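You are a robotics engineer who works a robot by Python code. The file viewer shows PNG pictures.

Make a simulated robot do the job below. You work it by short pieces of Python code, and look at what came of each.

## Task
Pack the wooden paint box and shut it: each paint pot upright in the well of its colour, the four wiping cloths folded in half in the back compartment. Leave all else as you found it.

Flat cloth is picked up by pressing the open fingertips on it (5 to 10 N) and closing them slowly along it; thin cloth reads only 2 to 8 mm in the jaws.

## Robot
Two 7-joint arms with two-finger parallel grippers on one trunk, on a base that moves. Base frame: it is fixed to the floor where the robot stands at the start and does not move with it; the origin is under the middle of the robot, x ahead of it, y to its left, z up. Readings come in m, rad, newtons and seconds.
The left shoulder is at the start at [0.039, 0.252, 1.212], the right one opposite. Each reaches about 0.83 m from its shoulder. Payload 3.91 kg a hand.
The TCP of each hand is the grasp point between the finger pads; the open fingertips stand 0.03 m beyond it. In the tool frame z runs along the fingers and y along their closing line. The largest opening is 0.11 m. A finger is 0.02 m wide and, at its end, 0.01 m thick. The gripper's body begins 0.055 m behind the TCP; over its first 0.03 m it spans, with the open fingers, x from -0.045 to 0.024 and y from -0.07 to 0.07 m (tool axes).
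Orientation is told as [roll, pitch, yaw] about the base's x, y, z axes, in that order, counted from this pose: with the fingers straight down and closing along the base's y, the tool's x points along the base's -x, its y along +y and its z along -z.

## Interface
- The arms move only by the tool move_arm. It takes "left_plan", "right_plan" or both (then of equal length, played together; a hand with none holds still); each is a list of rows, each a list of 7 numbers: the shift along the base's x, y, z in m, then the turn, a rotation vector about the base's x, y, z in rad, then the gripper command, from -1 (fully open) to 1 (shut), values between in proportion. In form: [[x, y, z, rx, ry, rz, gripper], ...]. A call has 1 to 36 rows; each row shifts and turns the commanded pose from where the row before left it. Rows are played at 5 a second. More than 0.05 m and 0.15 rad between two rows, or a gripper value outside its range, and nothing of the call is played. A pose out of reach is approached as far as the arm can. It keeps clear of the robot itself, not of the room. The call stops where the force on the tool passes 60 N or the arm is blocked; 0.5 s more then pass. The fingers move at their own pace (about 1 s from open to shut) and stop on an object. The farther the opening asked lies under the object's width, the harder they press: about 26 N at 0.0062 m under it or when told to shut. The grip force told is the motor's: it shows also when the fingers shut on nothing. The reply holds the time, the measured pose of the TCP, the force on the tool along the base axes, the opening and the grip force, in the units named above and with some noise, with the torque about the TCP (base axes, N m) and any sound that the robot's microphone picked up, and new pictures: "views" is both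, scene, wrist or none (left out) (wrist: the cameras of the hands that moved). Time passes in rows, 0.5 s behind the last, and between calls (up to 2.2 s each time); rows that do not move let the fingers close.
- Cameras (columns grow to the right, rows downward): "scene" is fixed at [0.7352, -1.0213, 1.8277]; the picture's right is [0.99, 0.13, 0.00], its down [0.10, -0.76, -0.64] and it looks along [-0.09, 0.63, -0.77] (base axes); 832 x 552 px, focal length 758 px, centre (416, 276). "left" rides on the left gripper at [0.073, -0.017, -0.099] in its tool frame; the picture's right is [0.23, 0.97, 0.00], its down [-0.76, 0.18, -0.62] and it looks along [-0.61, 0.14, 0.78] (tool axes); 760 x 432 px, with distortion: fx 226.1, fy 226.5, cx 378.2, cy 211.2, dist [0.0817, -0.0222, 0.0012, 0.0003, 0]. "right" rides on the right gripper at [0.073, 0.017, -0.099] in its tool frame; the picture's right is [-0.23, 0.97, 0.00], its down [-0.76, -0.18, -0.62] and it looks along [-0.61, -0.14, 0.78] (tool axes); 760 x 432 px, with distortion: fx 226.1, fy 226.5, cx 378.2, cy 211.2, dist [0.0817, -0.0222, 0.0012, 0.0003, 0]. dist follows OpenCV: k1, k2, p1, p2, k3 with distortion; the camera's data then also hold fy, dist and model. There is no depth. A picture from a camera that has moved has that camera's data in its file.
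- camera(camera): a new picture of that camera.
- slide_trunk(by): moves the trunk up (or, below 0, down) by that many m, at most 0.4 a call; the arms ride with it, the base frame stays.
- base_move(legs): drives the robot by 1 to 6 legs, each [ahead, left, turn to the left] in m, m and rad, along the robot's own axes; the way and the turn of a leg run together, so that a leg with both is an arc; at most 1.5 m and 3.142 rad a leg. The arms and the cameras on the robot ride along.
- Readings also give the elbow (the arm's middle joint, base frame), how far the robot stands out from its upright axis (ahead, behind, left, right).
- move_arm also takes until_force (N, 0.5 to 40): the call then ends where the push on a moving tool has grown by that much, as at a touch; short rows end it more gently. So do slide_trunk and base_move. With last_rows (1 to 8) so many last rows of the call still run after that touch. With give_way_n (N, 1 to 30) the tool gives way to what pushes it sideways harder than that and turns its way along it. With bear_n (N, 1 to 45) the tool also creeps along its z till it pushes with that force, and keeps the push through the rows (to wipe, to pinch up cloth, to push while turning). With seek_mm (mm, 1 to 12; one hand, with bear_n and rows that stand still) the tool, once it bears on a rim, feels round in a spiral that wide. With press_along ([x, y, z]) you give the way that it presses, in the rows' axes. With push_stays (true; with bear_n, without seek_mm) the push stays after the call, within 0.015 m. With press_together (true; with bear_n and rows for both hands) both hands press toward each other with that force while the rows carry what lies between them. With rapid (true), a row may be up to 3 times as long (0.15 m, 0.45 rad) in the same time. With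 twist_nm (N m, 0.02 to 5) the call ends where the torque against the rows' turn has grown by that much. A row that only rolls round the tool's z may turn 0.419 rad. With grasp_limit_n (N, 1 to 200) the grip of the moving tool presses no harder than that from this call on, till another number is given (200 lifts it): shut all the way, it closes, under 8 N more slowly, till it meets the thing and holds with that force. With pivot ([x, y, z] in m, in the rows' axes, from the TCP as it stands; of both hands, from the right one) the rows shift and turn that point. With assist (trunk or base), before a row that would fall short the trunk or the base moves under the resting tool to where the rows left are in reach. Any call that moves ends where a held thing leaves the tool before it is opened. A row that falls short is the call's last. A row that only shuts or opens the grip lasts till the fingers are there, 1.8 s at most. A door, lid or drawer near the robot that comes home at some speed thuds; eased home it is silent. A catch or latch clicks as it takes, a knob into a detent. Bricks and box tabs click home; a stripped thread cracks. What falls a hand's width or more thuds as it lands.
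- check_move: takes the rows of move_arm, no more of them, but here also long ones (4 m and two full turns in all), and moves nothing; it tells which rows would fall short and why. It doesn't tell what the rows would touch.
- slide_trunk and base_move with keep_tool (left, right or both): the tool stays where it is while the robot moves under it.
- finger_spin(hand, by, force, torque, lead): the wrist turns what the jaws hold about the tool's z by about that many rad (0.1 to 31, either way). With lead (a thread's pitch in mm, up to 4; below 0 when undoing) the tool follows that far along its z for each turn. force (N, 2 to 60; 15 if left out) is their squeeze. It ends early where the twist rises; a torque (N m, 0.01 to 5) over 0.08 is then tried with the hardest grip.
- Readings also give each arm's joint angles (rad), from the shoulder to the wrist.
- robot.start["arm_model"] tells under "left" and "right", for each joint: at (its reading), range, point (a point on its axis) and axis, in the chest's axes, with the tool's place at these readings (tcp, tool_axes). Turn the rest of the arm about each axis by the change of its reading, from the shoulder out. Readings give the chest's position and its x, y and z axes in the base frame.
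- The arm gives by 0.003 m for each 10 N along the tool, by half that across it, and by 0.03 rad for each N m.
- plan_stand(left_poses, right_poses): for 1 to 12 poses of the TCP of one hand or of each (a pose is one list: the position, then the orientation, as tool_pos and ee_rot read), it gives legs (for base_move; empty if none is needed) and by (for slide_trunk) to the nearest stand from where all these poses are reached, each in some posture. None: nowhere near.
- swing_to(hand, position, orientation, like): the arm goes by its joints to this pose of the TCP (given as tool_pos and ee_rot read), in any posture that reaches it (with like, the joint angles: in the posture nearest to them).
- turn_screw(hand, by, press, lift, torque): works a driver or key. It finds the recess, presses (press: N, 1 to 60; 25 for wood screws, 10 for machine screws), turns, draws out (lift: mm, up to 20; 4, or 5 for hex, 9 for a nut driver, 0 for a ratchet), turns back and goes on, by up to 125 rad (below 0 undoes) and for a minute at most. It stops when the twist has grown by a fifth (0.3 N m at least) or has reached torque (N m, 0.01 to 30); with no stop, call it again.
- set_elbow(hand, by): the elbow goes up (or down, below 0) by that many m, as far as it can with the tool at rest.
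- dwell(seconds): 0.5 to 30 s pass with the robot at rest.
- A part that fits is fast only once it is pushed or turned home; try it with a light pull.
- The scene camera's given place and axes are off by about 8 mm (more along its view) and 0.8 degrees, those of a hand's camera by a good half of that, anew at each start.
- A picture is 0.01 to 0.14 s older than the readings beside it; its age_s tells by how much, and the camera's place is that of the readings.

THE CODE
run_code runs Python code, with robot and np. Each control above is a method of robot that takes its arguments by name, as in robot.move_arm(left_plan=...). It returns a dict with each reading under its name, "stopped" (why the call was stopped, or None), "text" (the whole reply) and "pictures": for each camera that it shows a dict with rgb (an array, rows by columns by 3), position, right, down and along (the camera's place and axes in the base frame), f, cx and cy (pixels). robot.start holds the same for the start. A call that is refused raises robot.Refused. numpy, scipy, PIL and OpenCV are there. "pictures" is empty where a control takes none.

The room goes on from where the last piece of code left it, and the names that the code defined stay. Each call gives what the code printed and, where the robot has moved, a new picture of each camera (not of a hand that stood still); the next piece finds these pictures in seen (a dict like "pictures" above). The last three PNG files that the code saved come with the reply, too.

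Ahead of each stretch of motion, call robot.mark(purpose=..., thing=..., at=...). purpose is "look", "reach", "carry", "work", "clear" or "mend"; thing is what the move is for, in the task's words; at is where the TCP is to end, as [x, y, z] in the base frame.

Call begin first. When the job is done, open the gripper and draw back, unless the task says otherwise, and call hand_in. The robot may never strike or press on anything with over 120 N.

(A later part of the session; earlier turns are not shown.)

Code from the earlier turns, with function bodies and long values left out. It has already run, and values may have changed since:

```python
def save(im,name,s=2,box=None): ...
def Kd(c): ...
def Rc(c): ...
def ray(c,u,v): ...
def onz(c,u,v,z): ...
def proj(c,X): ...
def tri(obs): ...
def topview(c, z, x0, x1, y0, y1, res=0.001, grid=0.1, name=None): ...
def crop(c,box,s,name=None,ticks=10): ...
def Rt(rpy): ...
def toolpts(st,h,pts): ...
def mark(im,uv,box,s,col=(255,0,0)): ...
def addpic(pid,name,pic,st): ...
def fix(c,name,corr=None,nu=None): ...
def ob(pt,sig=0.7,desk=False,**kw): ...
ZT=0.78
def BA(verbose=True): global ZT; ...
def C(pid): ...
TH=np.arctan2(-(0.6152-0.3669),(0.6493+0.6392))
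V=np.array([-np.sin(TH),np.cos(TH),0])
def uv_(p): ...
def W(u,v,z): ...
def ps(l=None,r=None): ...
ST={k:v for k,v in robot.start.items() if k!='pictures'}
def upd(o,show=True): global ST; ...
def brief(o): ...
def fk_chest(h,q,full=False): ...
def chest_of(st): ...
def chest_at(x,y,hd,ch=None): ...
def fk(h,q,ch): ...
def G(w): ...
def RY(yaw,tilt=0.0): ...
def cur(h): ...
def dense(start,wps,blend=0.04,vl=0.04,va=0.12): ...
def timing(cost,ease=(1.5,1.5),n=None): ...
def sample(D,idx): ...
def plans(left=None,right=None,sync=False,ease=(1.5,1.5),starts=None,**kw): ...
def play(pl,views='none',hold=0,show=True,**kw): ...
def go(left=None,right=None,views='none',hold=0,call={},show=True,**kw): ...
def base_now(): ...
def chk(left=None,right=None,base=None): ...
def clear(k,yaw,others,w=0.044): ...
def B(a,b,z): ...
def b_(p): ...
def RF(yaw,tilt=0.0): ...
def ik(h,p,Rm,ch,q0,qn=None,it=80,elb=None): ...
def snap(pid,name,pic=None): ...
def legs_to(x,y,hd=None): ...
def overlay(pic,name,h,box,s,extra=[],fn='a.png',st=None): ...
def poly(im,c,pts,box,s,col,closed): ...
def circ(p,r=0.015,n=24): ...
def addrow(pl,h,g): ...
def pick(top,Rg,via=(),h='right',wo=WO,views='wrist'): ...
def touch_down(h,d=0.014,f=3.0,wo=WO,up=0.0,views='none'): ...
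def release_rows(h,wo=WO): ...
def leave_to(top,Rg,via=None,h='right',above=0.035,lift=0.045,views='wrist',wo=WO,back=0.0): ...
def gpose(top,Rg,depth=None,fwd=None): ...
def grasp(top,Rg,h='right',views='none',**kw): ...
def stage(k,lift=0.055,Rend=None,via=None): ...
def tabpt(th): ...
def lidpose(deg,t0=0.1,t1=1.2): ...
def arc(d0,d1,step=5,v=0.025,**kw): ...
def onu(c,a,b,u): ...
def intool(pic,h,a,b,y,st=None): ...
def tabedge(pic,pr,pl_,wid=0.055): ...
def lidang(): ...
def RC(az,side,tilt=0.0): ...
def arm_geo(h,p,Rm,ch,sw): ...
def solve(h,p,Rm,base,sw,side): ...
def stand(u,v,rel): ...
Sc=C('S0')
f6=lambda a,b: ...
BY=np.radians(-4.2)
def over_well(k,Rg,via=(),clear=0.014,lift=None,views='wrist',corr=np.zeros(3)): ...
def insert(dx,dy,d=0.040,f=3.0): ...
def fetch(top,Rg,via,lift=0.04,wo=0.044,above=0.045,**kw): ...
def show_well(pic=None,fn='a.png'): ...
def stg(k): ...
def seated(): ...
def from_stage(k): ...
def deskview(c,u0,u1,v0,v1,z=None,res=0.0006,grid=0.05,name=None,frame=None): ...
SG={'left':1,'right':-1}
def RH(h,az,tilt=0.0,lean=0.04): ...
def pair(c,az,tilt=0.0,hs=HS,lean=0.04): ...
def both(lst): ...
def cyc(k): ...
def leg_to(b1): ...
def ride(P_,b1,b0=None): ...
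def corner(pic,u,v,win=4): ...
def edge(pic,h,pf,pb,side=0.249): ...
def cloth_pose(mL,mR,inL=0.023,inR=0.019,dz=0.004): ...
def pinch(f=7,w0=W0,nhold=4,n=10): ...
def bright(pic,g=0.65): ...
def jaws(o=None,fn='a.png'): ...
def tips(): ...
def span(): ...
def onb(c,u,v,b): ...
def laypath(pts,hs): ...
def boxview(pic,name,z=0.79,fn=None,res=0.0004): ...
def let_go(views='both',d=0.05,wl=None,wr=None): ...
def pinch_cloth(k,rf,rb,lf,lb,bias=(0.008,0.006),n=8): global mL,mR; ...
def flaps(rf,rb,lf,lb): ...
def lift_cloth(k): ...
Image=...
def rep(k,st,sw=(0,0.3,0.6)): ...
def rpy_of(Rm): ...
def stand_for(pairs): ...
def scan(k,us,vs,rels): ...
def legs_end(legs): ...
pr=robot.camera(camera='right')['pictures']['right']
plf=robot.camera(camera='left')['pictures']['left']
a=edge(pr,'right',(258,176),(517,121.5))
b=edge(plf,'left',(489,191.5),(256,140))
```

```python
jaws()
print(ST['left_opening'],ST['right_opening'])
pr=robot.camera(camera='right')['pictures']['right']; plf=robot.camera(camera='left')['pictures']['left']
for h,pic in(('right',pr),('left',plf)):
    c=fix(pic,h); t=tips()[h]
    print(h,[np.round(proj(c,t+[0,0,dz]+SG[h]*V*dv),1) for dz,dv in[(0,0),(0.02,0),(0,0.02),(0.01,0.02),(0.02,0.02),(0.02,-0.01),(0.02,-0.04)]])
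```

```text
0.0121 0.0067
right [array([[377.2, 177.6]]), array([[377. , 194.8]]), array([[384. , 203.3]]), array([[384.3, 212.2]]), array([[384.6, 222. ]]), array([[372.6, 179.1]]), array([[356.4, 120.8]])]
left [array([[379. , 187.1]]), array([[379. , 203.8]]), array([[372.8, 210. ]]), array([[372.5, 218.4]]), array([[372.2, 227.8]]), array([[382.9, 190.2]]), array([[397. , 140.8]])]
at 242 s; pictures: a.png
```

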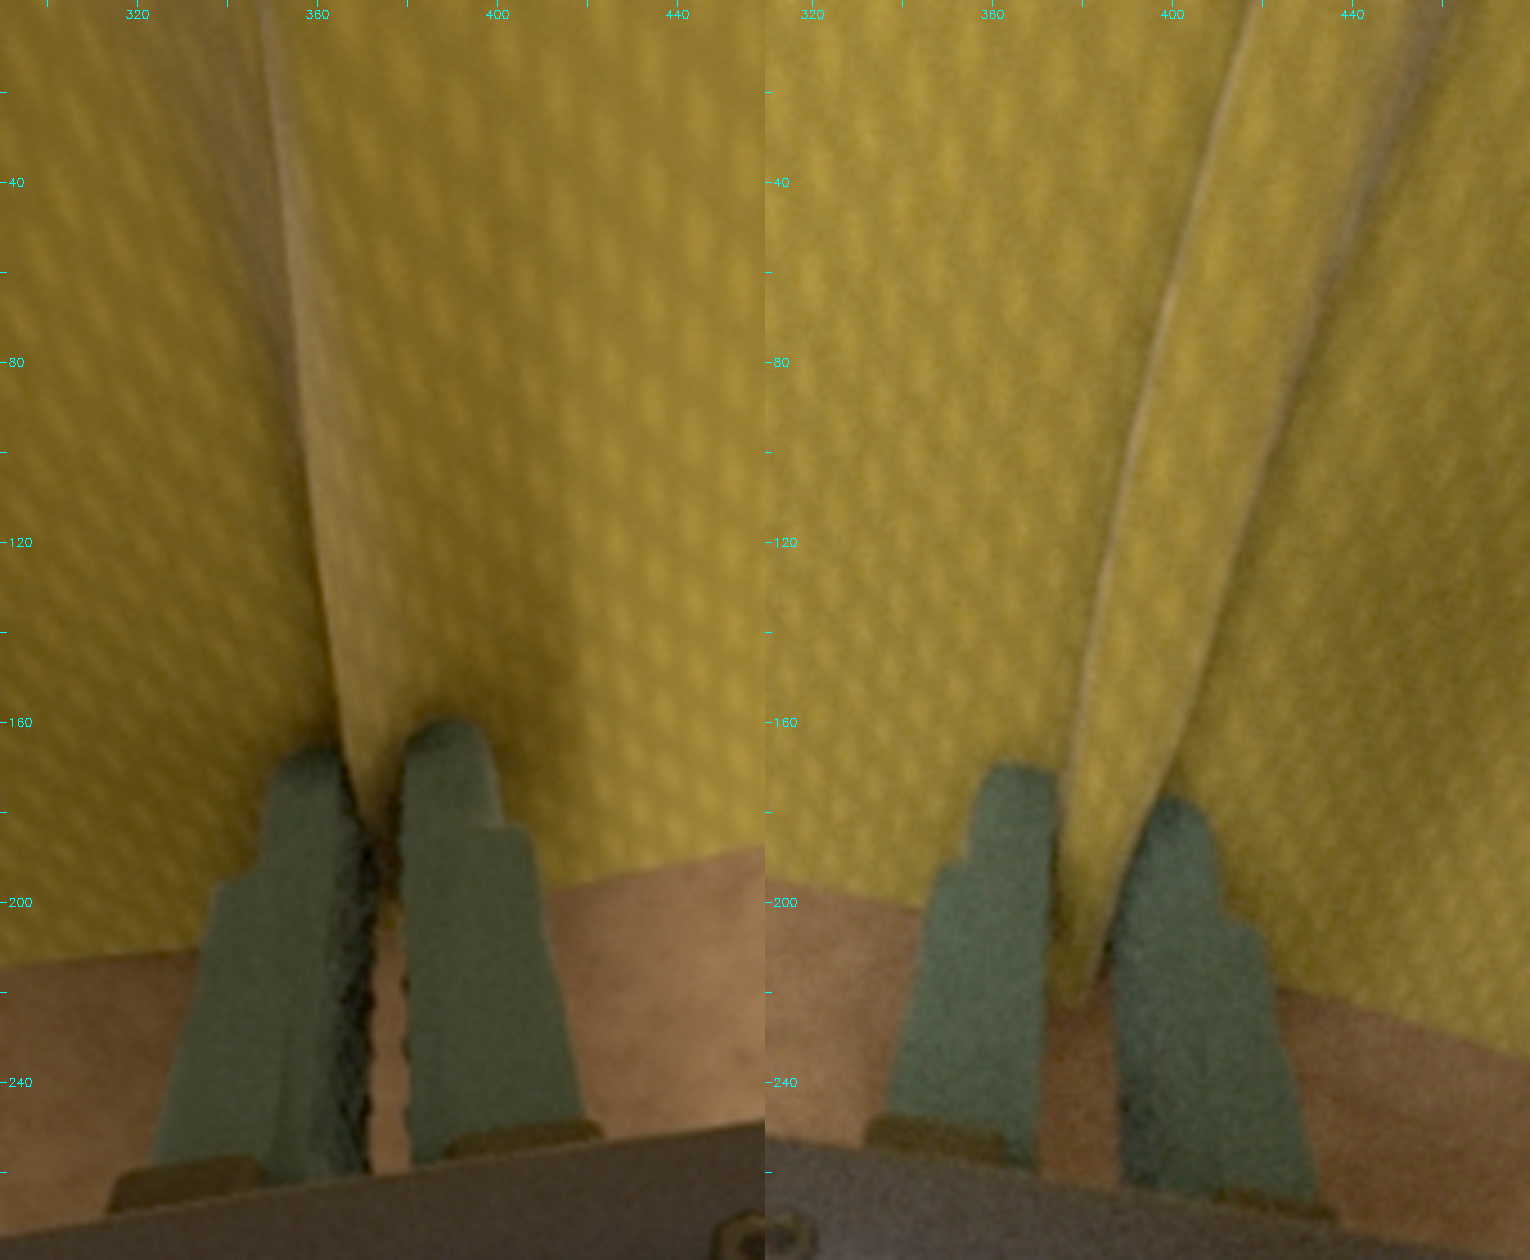

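```python
o=lift_cloth('yellow')
jaws()
```

```text
t 244.6 stopped None
  left [0.7427, 0.4938, 0.856] [0.0, 0.038, 1.377] F [0.3, -0.1, 0.1] open 0.0119 24.3 q [1.969, 0.86, -1.576, 1.492, -1.6, 1.468, -1.44] el [0.4449, 0.5711, 1.0781]
  right [0.704, 0.2835, 0.861] [0.002, 0.037, -1.763] F [-0.2, -0.4, 0.1] open 0.0023 25.5 q [1.888, -0.15, -1.497, 1.279, -1.801, 1.58, 0.347] el [0.7209, -0.0312, 1.044]
   ["left joints allow a turn about the tool's z of: [1.571, -4.363]", "right joints allow a turn about the tool's z of: [2.793, -3.316]"]
at 245 s; pictures: scene, right, left, a.png
```

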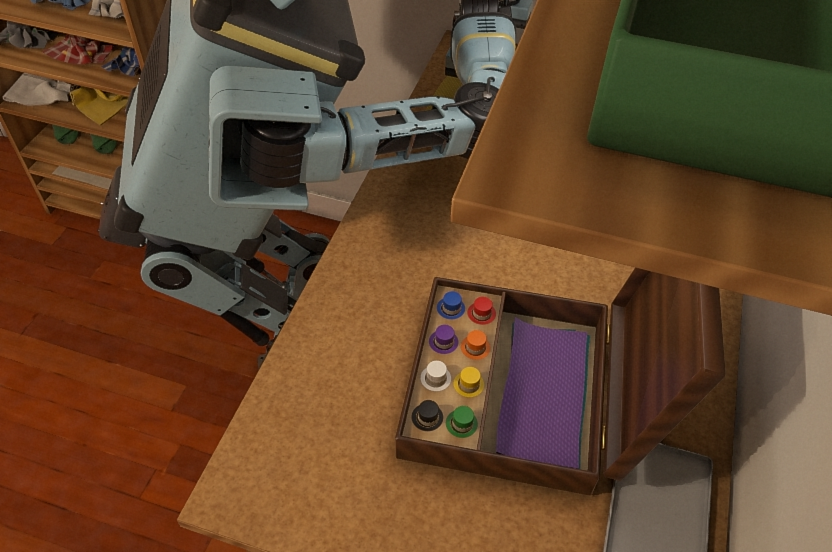

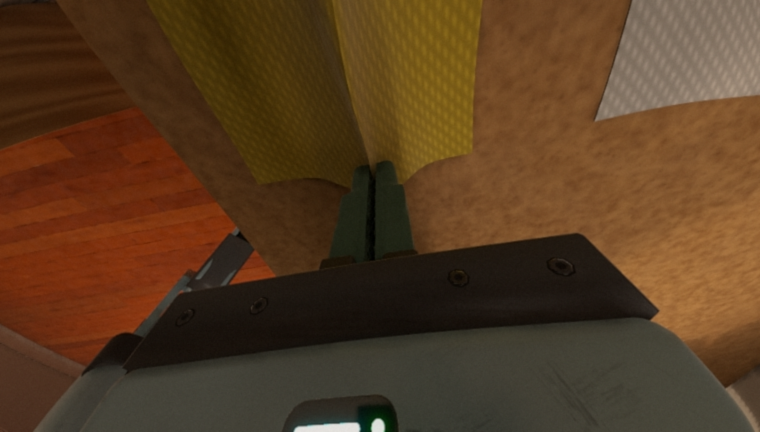

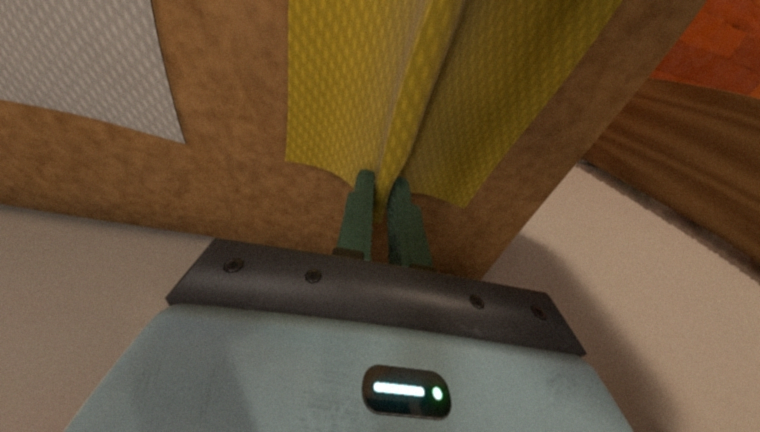

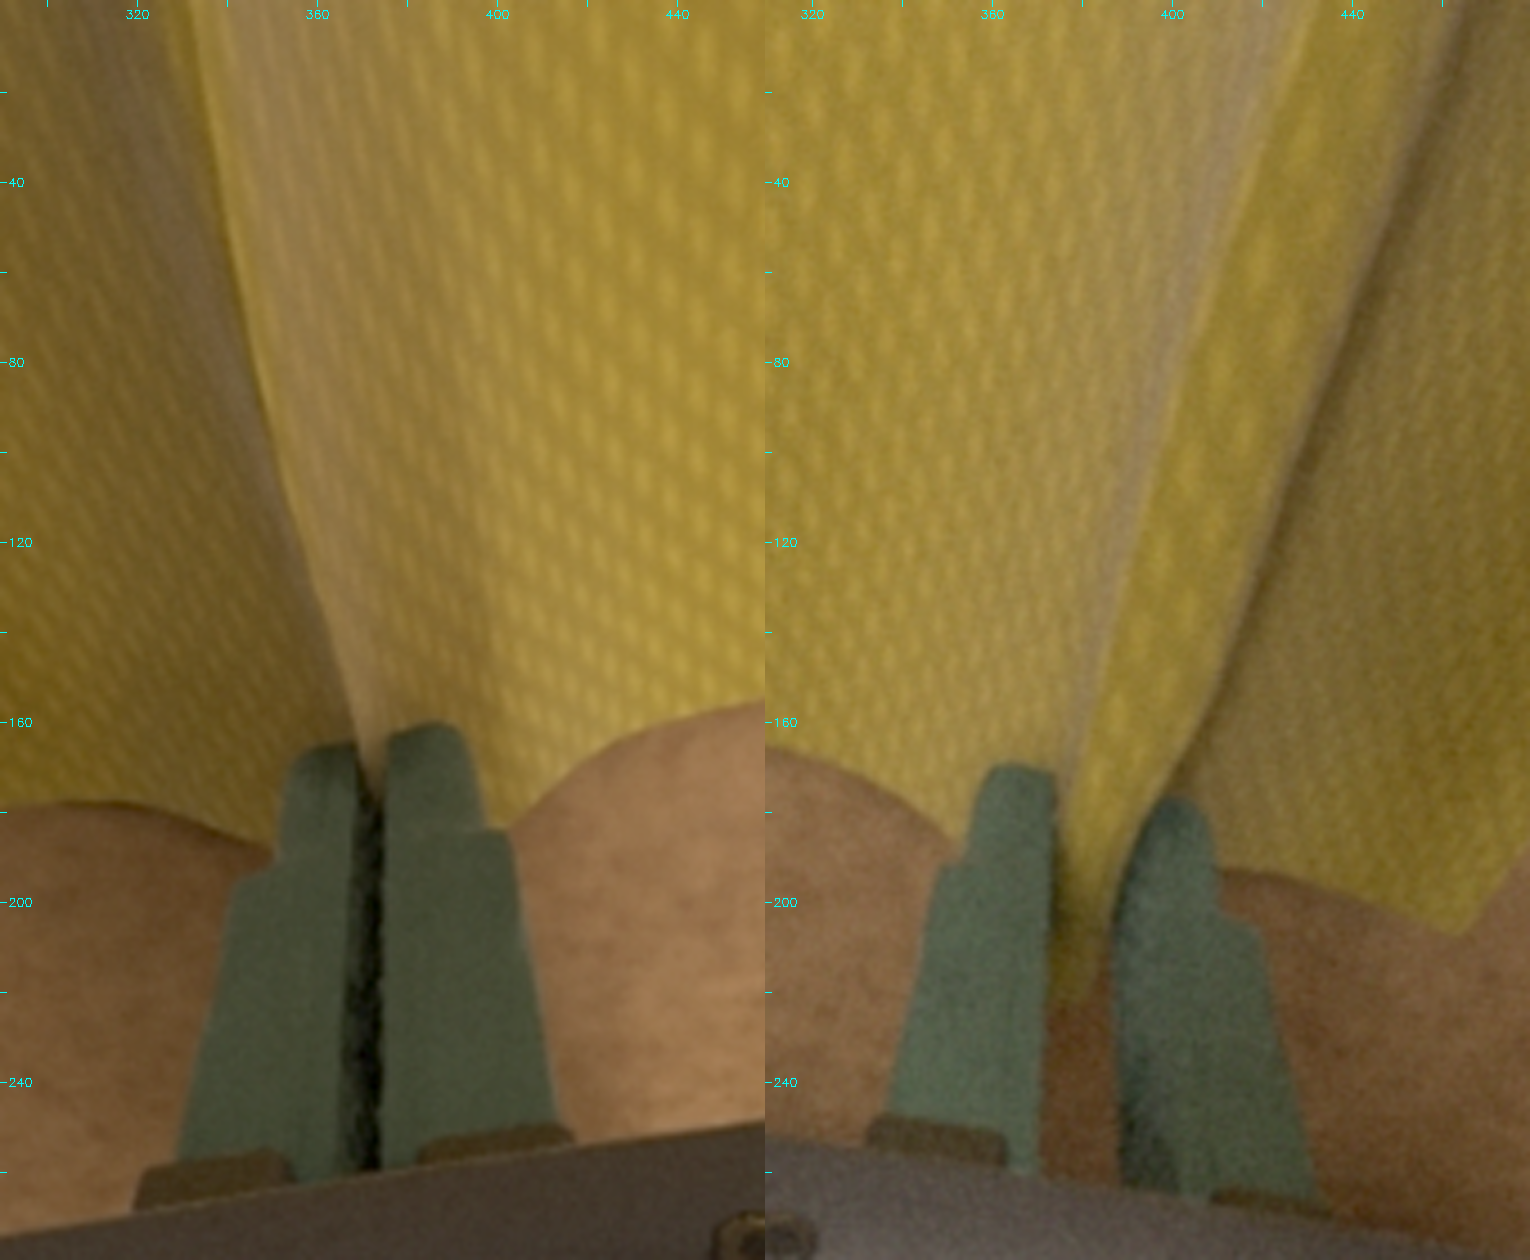

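```python
c0,hs=span(); print(uv_(c0),c0[2],hs)
w=both([(pair(c0+[0,0,0.05],TH,0.0,hs),1,0.018),(pair(W(uv_(c0)[0]+0.008,uv_(c0)[1]-0.02,0.94),TH+0.02,0.04,hs),1,0.024)])
t=chk(left=w['left'],right=w['right']); print(t)
STB=(0.364,0.018,0.0)
if 'every row' in t:
    o=go(left=w['left'],right=w['right'],sync=True)
    if not o['stopped']:
        o=upd(robot.base_move(legs=[leg_to(stand(*STB))]))
print(uv_([*base_now()[:2],0]),base_now()[2]-TH,{h:uv_(tips()[h]) for h in SG})
```

```text
[0.6368 0.5185] 0.8285211250050128 0.10579124615118153
every row is in reach
t 246.6 stopped None
  left [0.7445, 0.4729, 0.9694] [-0.042, 0.042, 1.402] F [0.5, -0.1, 0.0] open 0.0119 23.8 q [2.147, 0.864, -1.504, 1.564, -1.499, 1.637, -1.34] el [0.4451, 0.5719, 1.123]
  right [0.7087, 0.2621, 0.9693] [0.04, 0.04, -1.736] F [-0.3, -0.5, -0.1] open 0.0023 26.1 q [2.056, -0.096, -1.374, 1.393, -1.686, 1.74, 0.374] el [0.7351, -0.0451, 1.1019]
   ["left joints allow a turn about the tool's z of: [1.571, -4.363]", "right joints allow a turn about the tool's z of: [2.618, -3.316]"]
t 248.8 stopped None
  left [0.9727, 0.1312, 0.9698] [-0.042, 0.04, 0.897] F [0.0, -0.3, 0.3] open 0.0119 23.6 q [2.149, 0.862, -1.504, 1.564, -1.499, 1.637, -1.34] el [0.759, 0.3631, 1.123]
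  right [0.8396, -0.0355, 0.9694] [0.04, 0.04, -2.239] F [-0.2, -0.2, 0.0] open 0.0023 26.2 q [2.056, -0.098, -1.374, 1.391, -1.688, 1.74, 0.372] el [0.715, -0.3181, 1.1021]
[0.3634 0.0161] -0.006628895664782836 {'left': array([0.9309, 0.3112]), 'right': array([0.8328, 0.1245])}
at 249 s; pictures: scene, right, left
```

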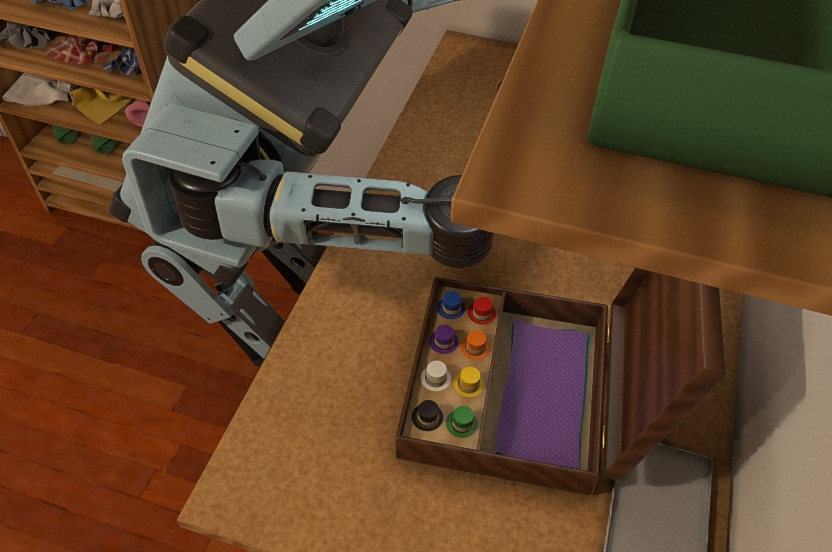

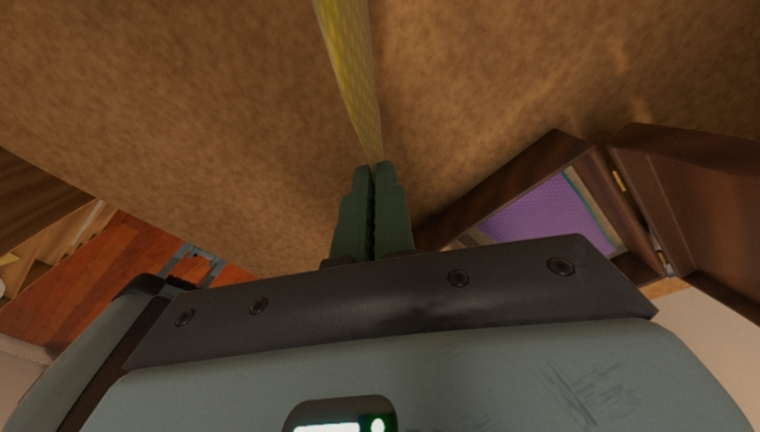

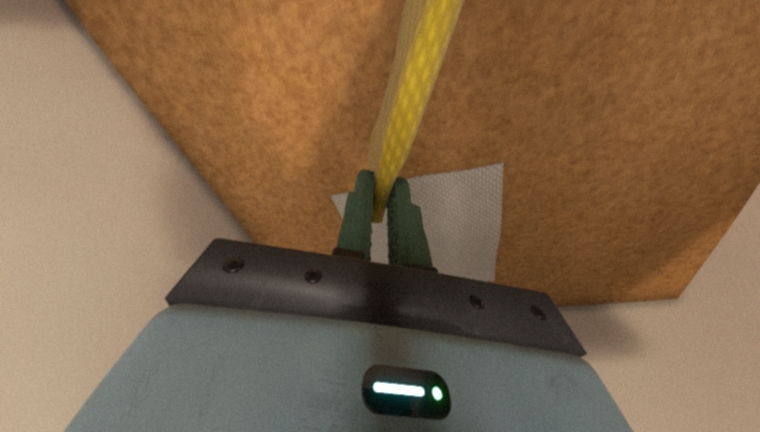

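```python
c0,_=span(); print(b_(c0))
w=both([(pair(B(0.045,0.28,0.98),BY-0.25,0.17,hs),1,0.036),(pair(B(0.058,0.12,0.988),BY-0.05,0.29,hs),1,0.036),(pair(B(0.068,0.0,0.985),BY,0.32,hs),1,0.028),(pair(B(0.095,0,0.936),BY,0.32,hs),1,0.016)])
t=chk(left=w['left'],right=w['right']); print(t)
pl=plans(left=w['left'],right=w['right'],sync=True,blend=0.025); print(len(pl['left']))
pp={h:cur(h)[0]+np.cumsum(np.array(pl[h])[:,:3],0) for h in SG}
print(np.round(np.linalg.norm(pp['left']-pp['right'],axis=1),4)); print(np.round([b_(p) for p in pp['right']][-8:],3))
if 'every row' in t:
    o=play(pl,'both',hold=2)
    crop(bright(robot.camera(camera='scene')['pictures']['scene'],0.7),(500,340,640,500),6,'sc.png')
```

```text
[0.066  0.4152 0.9396]
every row is in reach
18
[0.2124 0.2108 0.2104 0.2113 0.2134 0.2133 0.213  0.213  0.2134 0.214  0.2139 0.2139 0.2139 0.214  0.214  0.214  0.214  0.214 ]
[[ 0.048 -0.02   1.016]
 [ 0.051 -0.048  1.015]
 [ 0.055 -0.075  1.014]
 [ 0.061 -0.101  1.008]
 [ 0.068 -0.107  0.996]
 [ 0.076 -0.107  0.982]
 [ 0.083 -0.107  0.969]
 [ 0.086 -0.107  0.964]]
t 255.2 stopped None
  left [0.9036, -0.2606, 0.9644] [-0.32, 0.04, 1.482] F [0.3, -0.2, 0.1] open 0.0119 23.5 q [2.182, -0.098, -1.585, 1.185, -1.778, 1.491, -0.164] el [0.7872, 0.0551, 1.137]
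  right [0.8875, -0.4744, 0.9644] [0.323, 0.035, -1.63] F [-0.4, -0.1, -0.3] open 0.0023 26.2 q [1.979, 0.927, -1.309, 1.656, -1.766, 1.464, -0.991] el [0.5502, -0.601, 1.0899]
   ["left joints allow a turn about the tool's z of: [2.793, -3.491]", "right joints allow a turn about the tool's z of: [4.014, -1.92]"]
at 255 s; pictures: scene, right, left, sc.png
```

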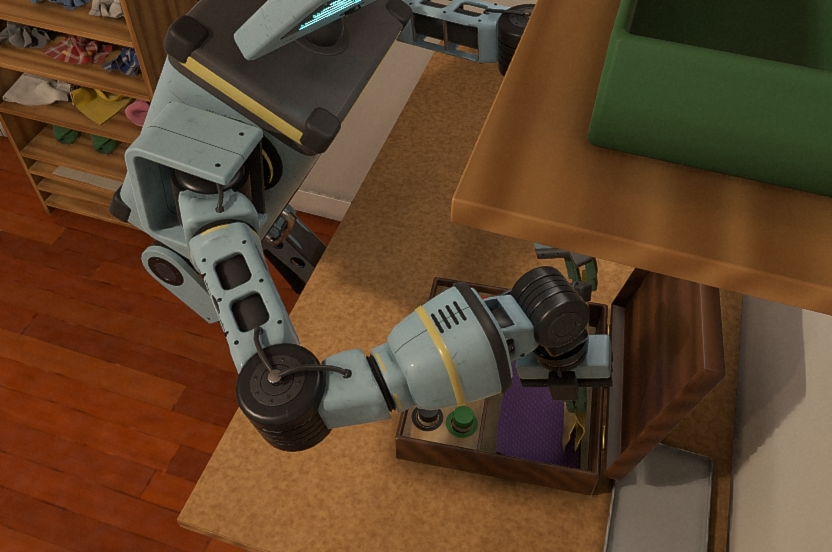

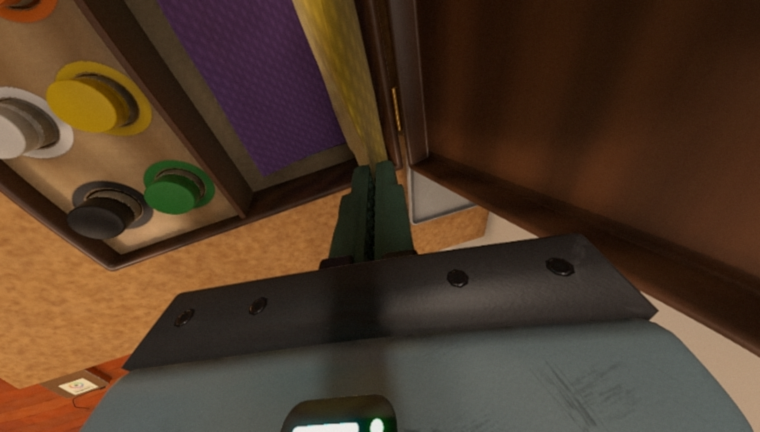

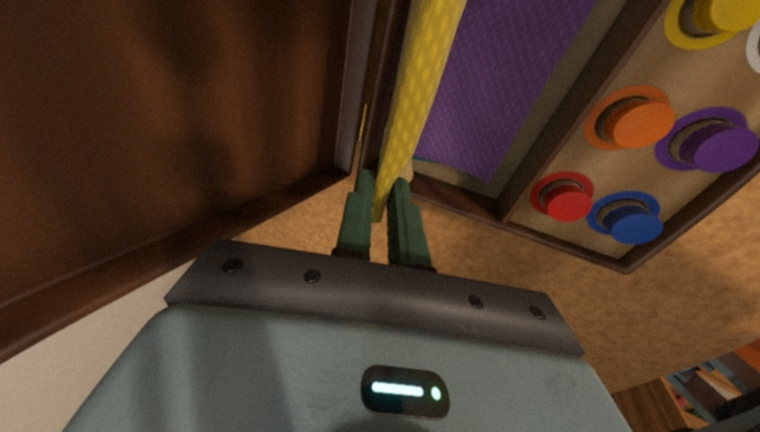

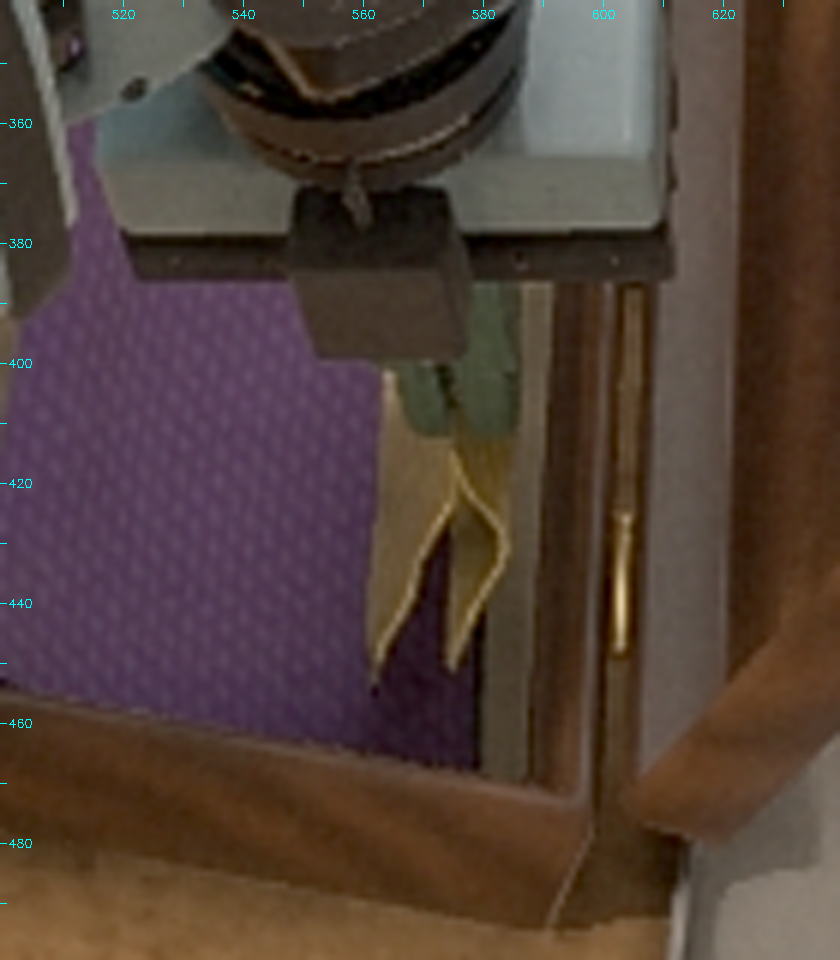

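```python
for nm,p in[('front',(561.5,455)),('back',(574.5,451.5))]:
    print(nm,b_(onb(Sc,*p,-0.126)))
pl_=robot.camera(camera='left')['pictures']['left']; pr_=robot.camera(camera='right')['pictures']['right']
Image.fromarray(np.hstack([crop(bright(pr_),(270,0,440,240),4.5,None,20),crop(bright(pl_),(330,0,500,240),4.5,None,20)])).save('a.png')
for h,pic in(('right',pr_),('left',pl_)):
    c=fix(pic,h); print(h,[np.round(proj(c,B(a,SG[h]*0.127,z)),1) for a,z in[(0.09,0.82),(0.11,0.83),(0.08,0.82)]])
```

```text
front [-0.7339  0.1829  0.8319]
back [-0.7184  0.184   0.8488]
right [array([[346.1, 154.7]]), array([[365.7, 151.6]]), array([[337.3, 157.7]])]
left [array([[409.2, 160.4]]), array([[390.6, 157.5]]), array([[417.5, 163.3]])]
at 256 s; pictures: a.png
```

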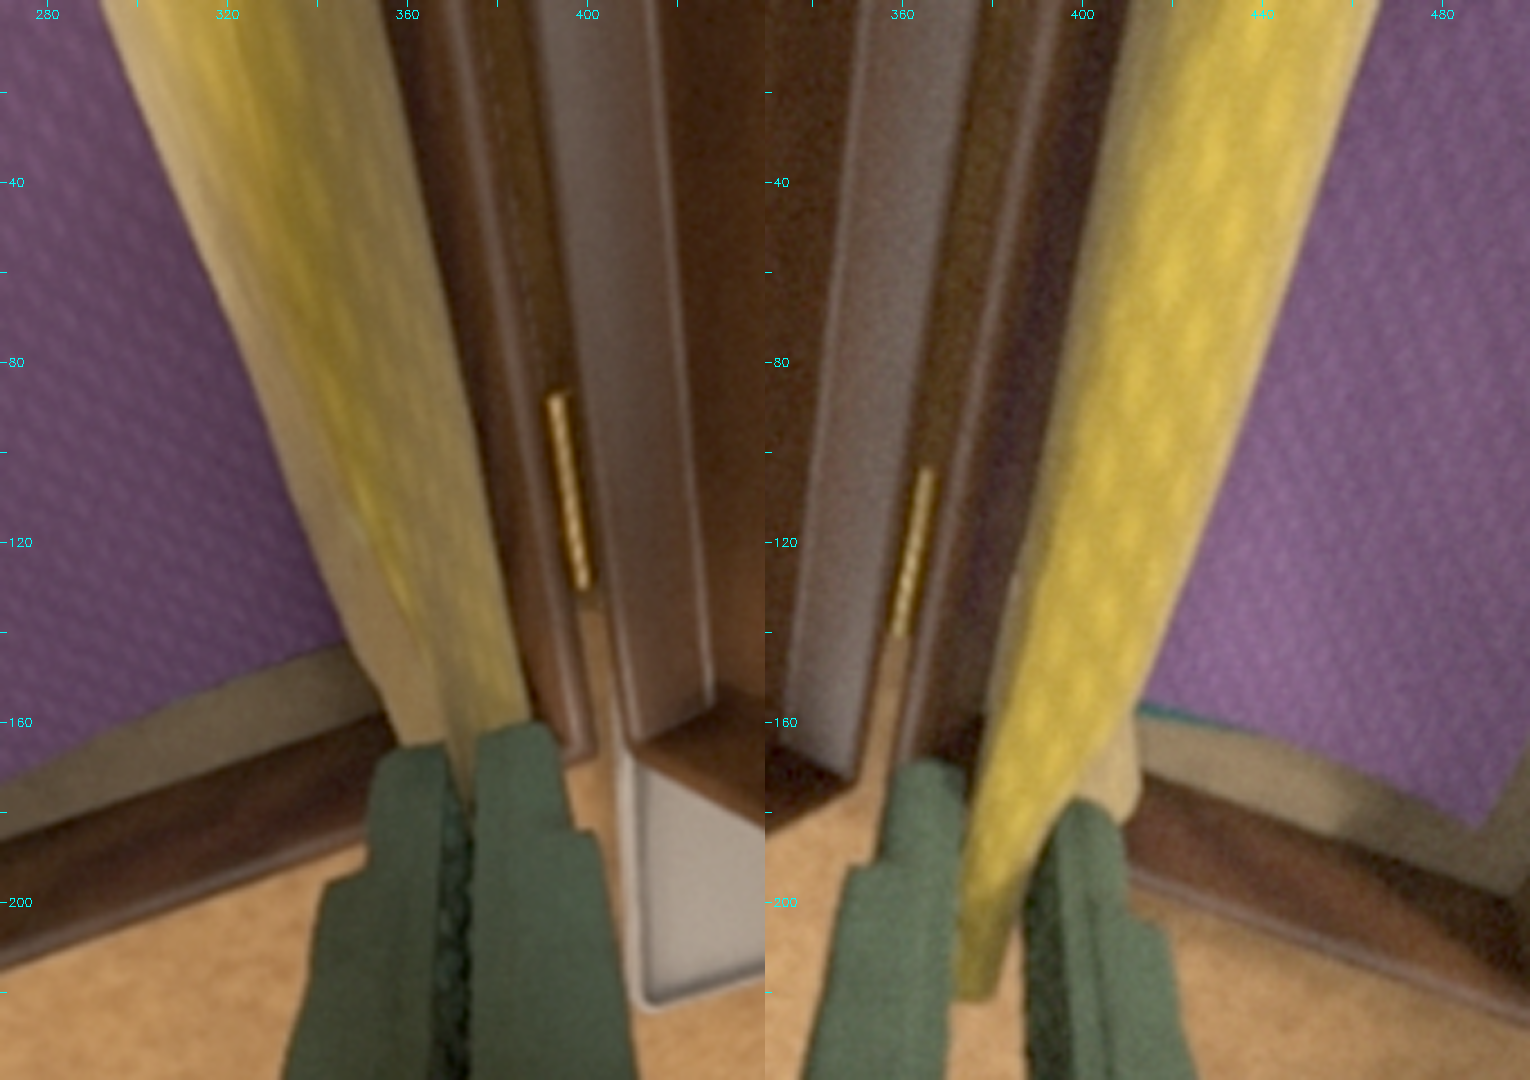

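```python
for nm,p in[('front',(561.5,455)),('back',(574.5,451.5)),('back knee',(584,430)),('join',(575.5,420))]:
    print(nm,onb(Sc,*p,-0.126), onb(Sc,*p,-0.120))
print(proj(Sc,tips()['right']),b_(tips()['right']))
```

```text
front [ 0.0924 -0.126   0.8319] [ 0.0937 -0.12    0.8207]
back [ 0.1079 -0.126   0.8488] [ 0.1094 -0.12    0.8378]
back knee [ 0.1099 -0.126   0.9117] [ 0.1114 -0.12    0.9014]
join [ 0.0949 -0.126   0.9332] [ 0.0962 -0.12    0.9232]
[[576.3378 405.3521]] [ 0.0942 -0.1052  0.936 ]
at 256 s; pictures: none, as the robot has not moved
```

```python
w=laypath([(0.118,0.910,0.32,0.014),(0.122,0.897,0.32,0.008),(0.110,0.881,0.32,0.008),(0.085,0.868,0.33,0.011),(0.058,0.849,0.35,0.012),(0.033,0.826,0.38,0.010)],hs)
t=chk(left=w['left'],right=w['right']); print(t)
if 'every row' in t:
    o=go(left=w['left'],right=w['right'],sync=True,views='both',hold=1,blend=0.008)
    print(b_(tips()['left']), b_(tips()['right']))
    crop(bright(robot.camera(camera='scene')['pictures']['scene'],0.8),(460,300,640,500),5,'sc.png')
```

```text
every row is in reach
t 259.5 stopped None
  left [0.8406, -0.257, 0.8541] [-0.379, 0.035, 1.489] F [0.8, -0.2, 0.1] open 0.0119 23.7 q [2.046, -0.091, -1.759, 1.436, -1.969, 1.391, 0.155] el [0.7889, 0.058, 1.0878]
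  right [0.8249, -0.4698, 0.8538] [0.375, 0.041, -1.632] F [-0.4, -0.6, -0.1] open 0.0023 25.7 q [1.752, 1.11, -1.395, 1.932, -1.965, 1.196, -0.838] el [0.4879, -0.6258, 1.054]
   ["left joints allow a turn about the tool's z of: [3.142, -3.316]", "right joints allow a turn about the tool's z of: [4.538, -2.094]"]
[0.033  0.106  0.8262] [ 0.0329 -0.1051  0.8259]
at 260 s; pictures: scene, right, left, sc.png
```

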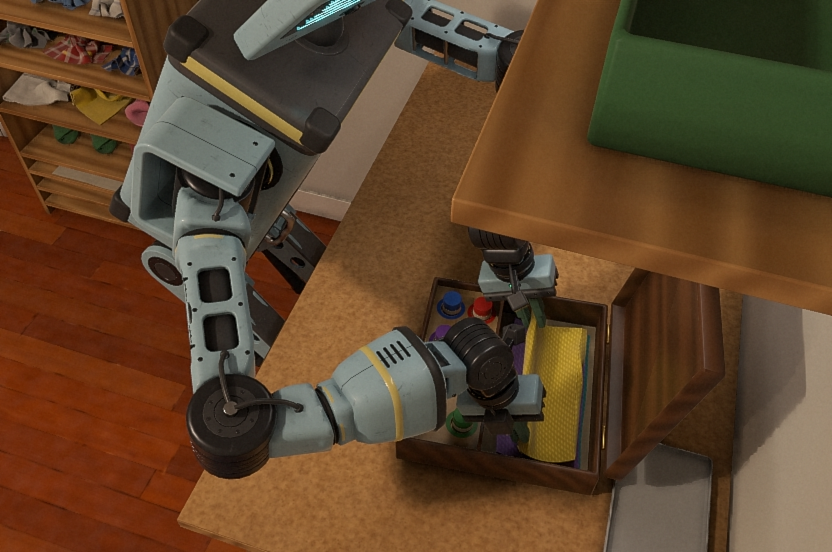

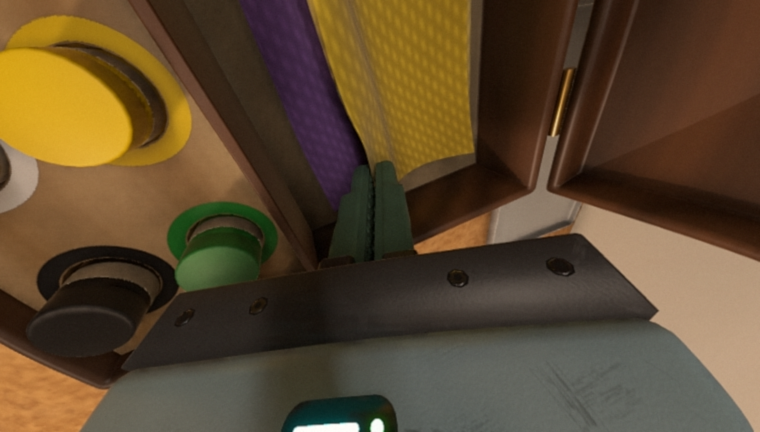

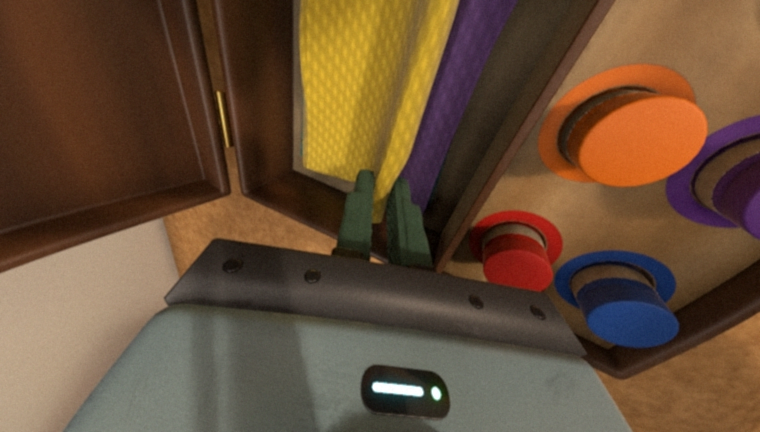

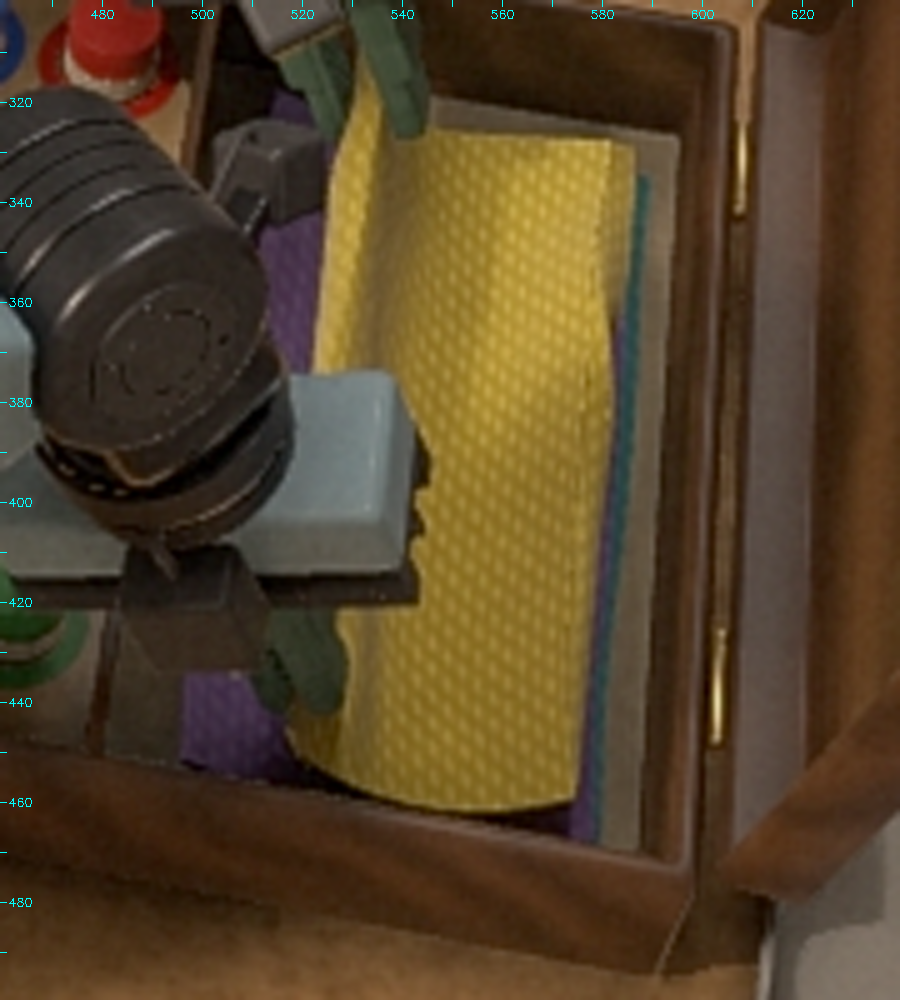

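```python
pl_=robot.camera(camera='left')['pictures']['left']; pr_=robot.camera(camera='right')['pictures']['right']; ps_=robot.camera(camera='scene')['pictures']['scene']
Image.fromarray(np.hstack([crop(bright(pr_,0.8),(300,0,500,240),4,None,20),crop(bright(pl_,0.8),(270,0,470,240),4,None,20)])).save('a.png')
# average several scene frames for less grain
acc=np.mean([robot.camera(camera='scene')['pictures']['scene']['rgb'].astype(float) for _ in range(6)],0)
q=dict(ps_); q['rgb']=acc.astype(np.uint8); crop(bright(q,0.6),(505,400,600,480),11,'b.png')
cl=fix(pl_,'left'); cr=fix(pr_,'right')
for nm,obs in [('right upper hem',[(cr,473.5,152.5),(Sc,574.3,459)]),('left upper hem',[(cl,304,166),(Sc,581.5,327.7)])]:
    X,r=tri(obs); print(nm,b_(X),r)
```

```text
right upper hem [ 0.1122 -0.1206  0.8162] [0.0006, 0.0006]
left upper hem [0.1112 0.1311 0.7994] [0.0005, 0.0005]
at 260 s; pictures: a.png, b.png
```

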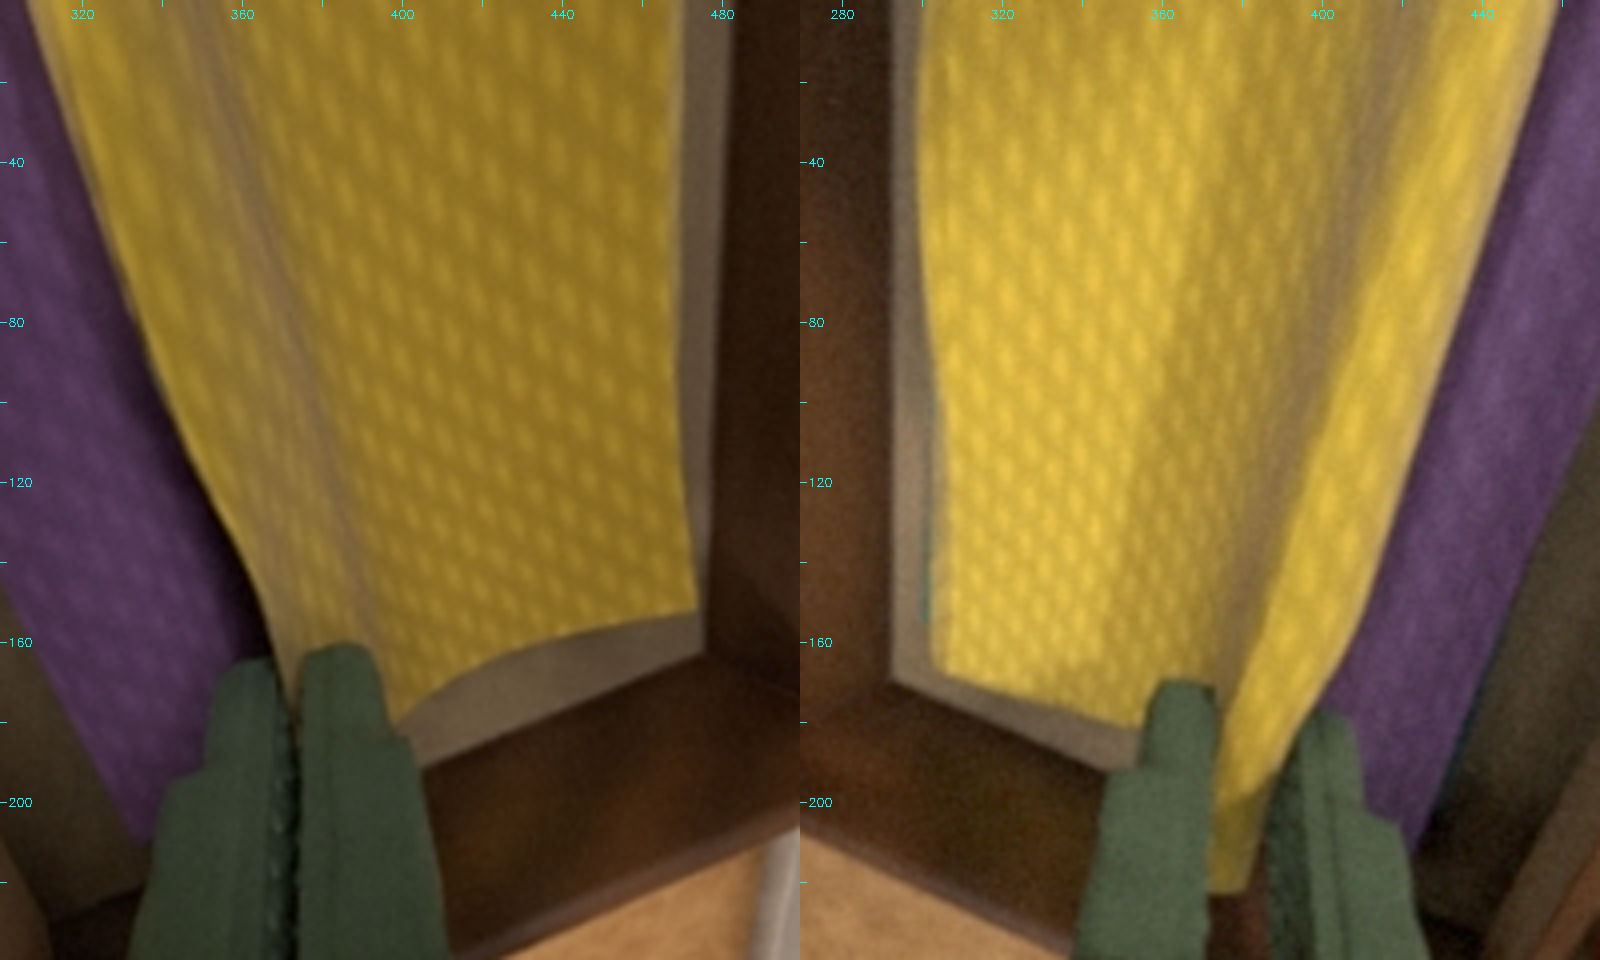

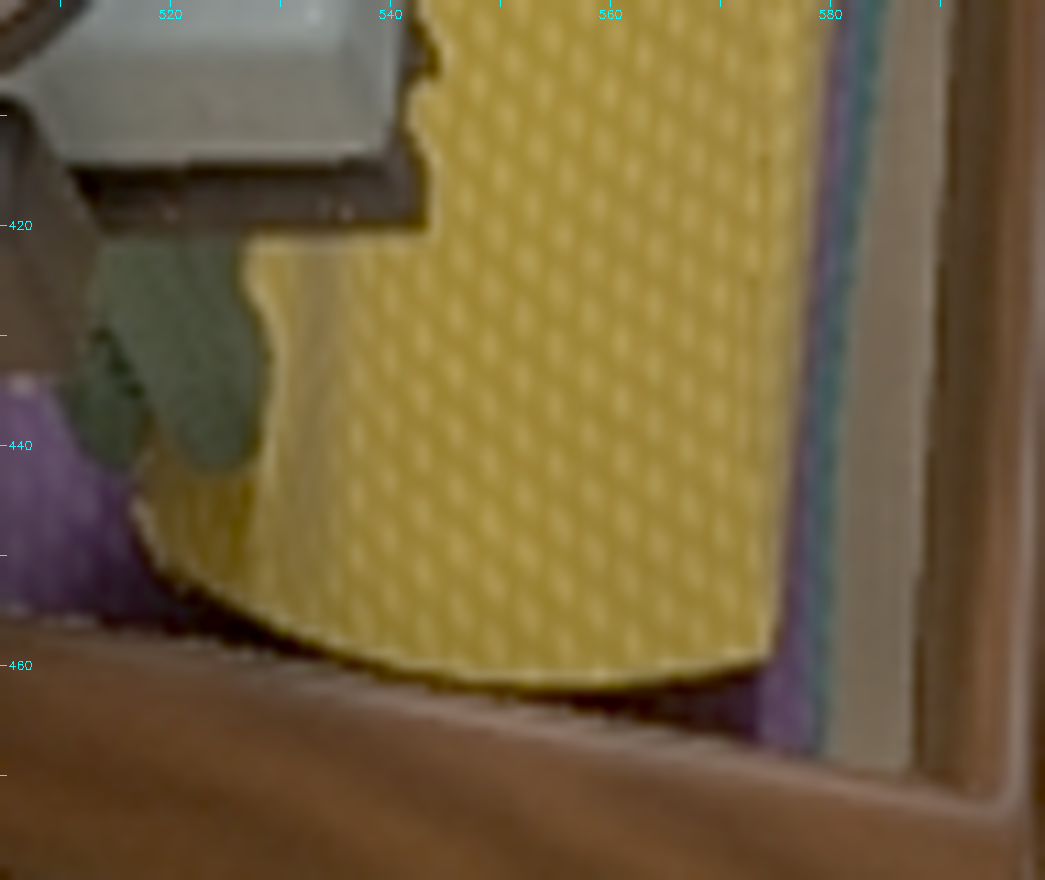

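```python
robot.mark(purpose='clear',thing='yellow wiping cloth',at=(cur('right')[0]-0.05*cur('right')[1][:,2]).tolist())
o=let_go(wl=0.026)
print(b_(tips()['left']), b_(tips()['right']))
crop(bright(robot.camera(camera='scene')['pictures']['scene'],0.8),(460,300,640,500),5,'sc.png')
```

```text
t 261.5 stopped None
  left [0.8143, -0.2534, 0.9001] [-0.379, 0.037, 1.489] F [0.8, 0.0, 0.1] open 0.0259 0.0 q [2.119, -0.079, -1.695, 1.552, -1.913, 1.482, 0.216] el [0.7912, 0.061, 1.1141]
  right [0.7992, -0.47, 0.901] [0.377, 0.042, -1.632] F [-0.6, -0.4, -0.2] open 0.0184 0.0 q [1.808, 1.19, -1.337, 2.049, -1.892, 1.288, -0.826] el [0.466, -0.635, 1.0719]
   ["left joints allow a turn about the tool's z of: [3.142, -3.142]", "right joints allow a turn about the tool's z of: [3.84, -2.094]"]
[0.0066 0.1076 0.8722] [ 0.0073 -0.1071  0.8731]
at 262 s; pictures: scene, right, left, sc.png
```

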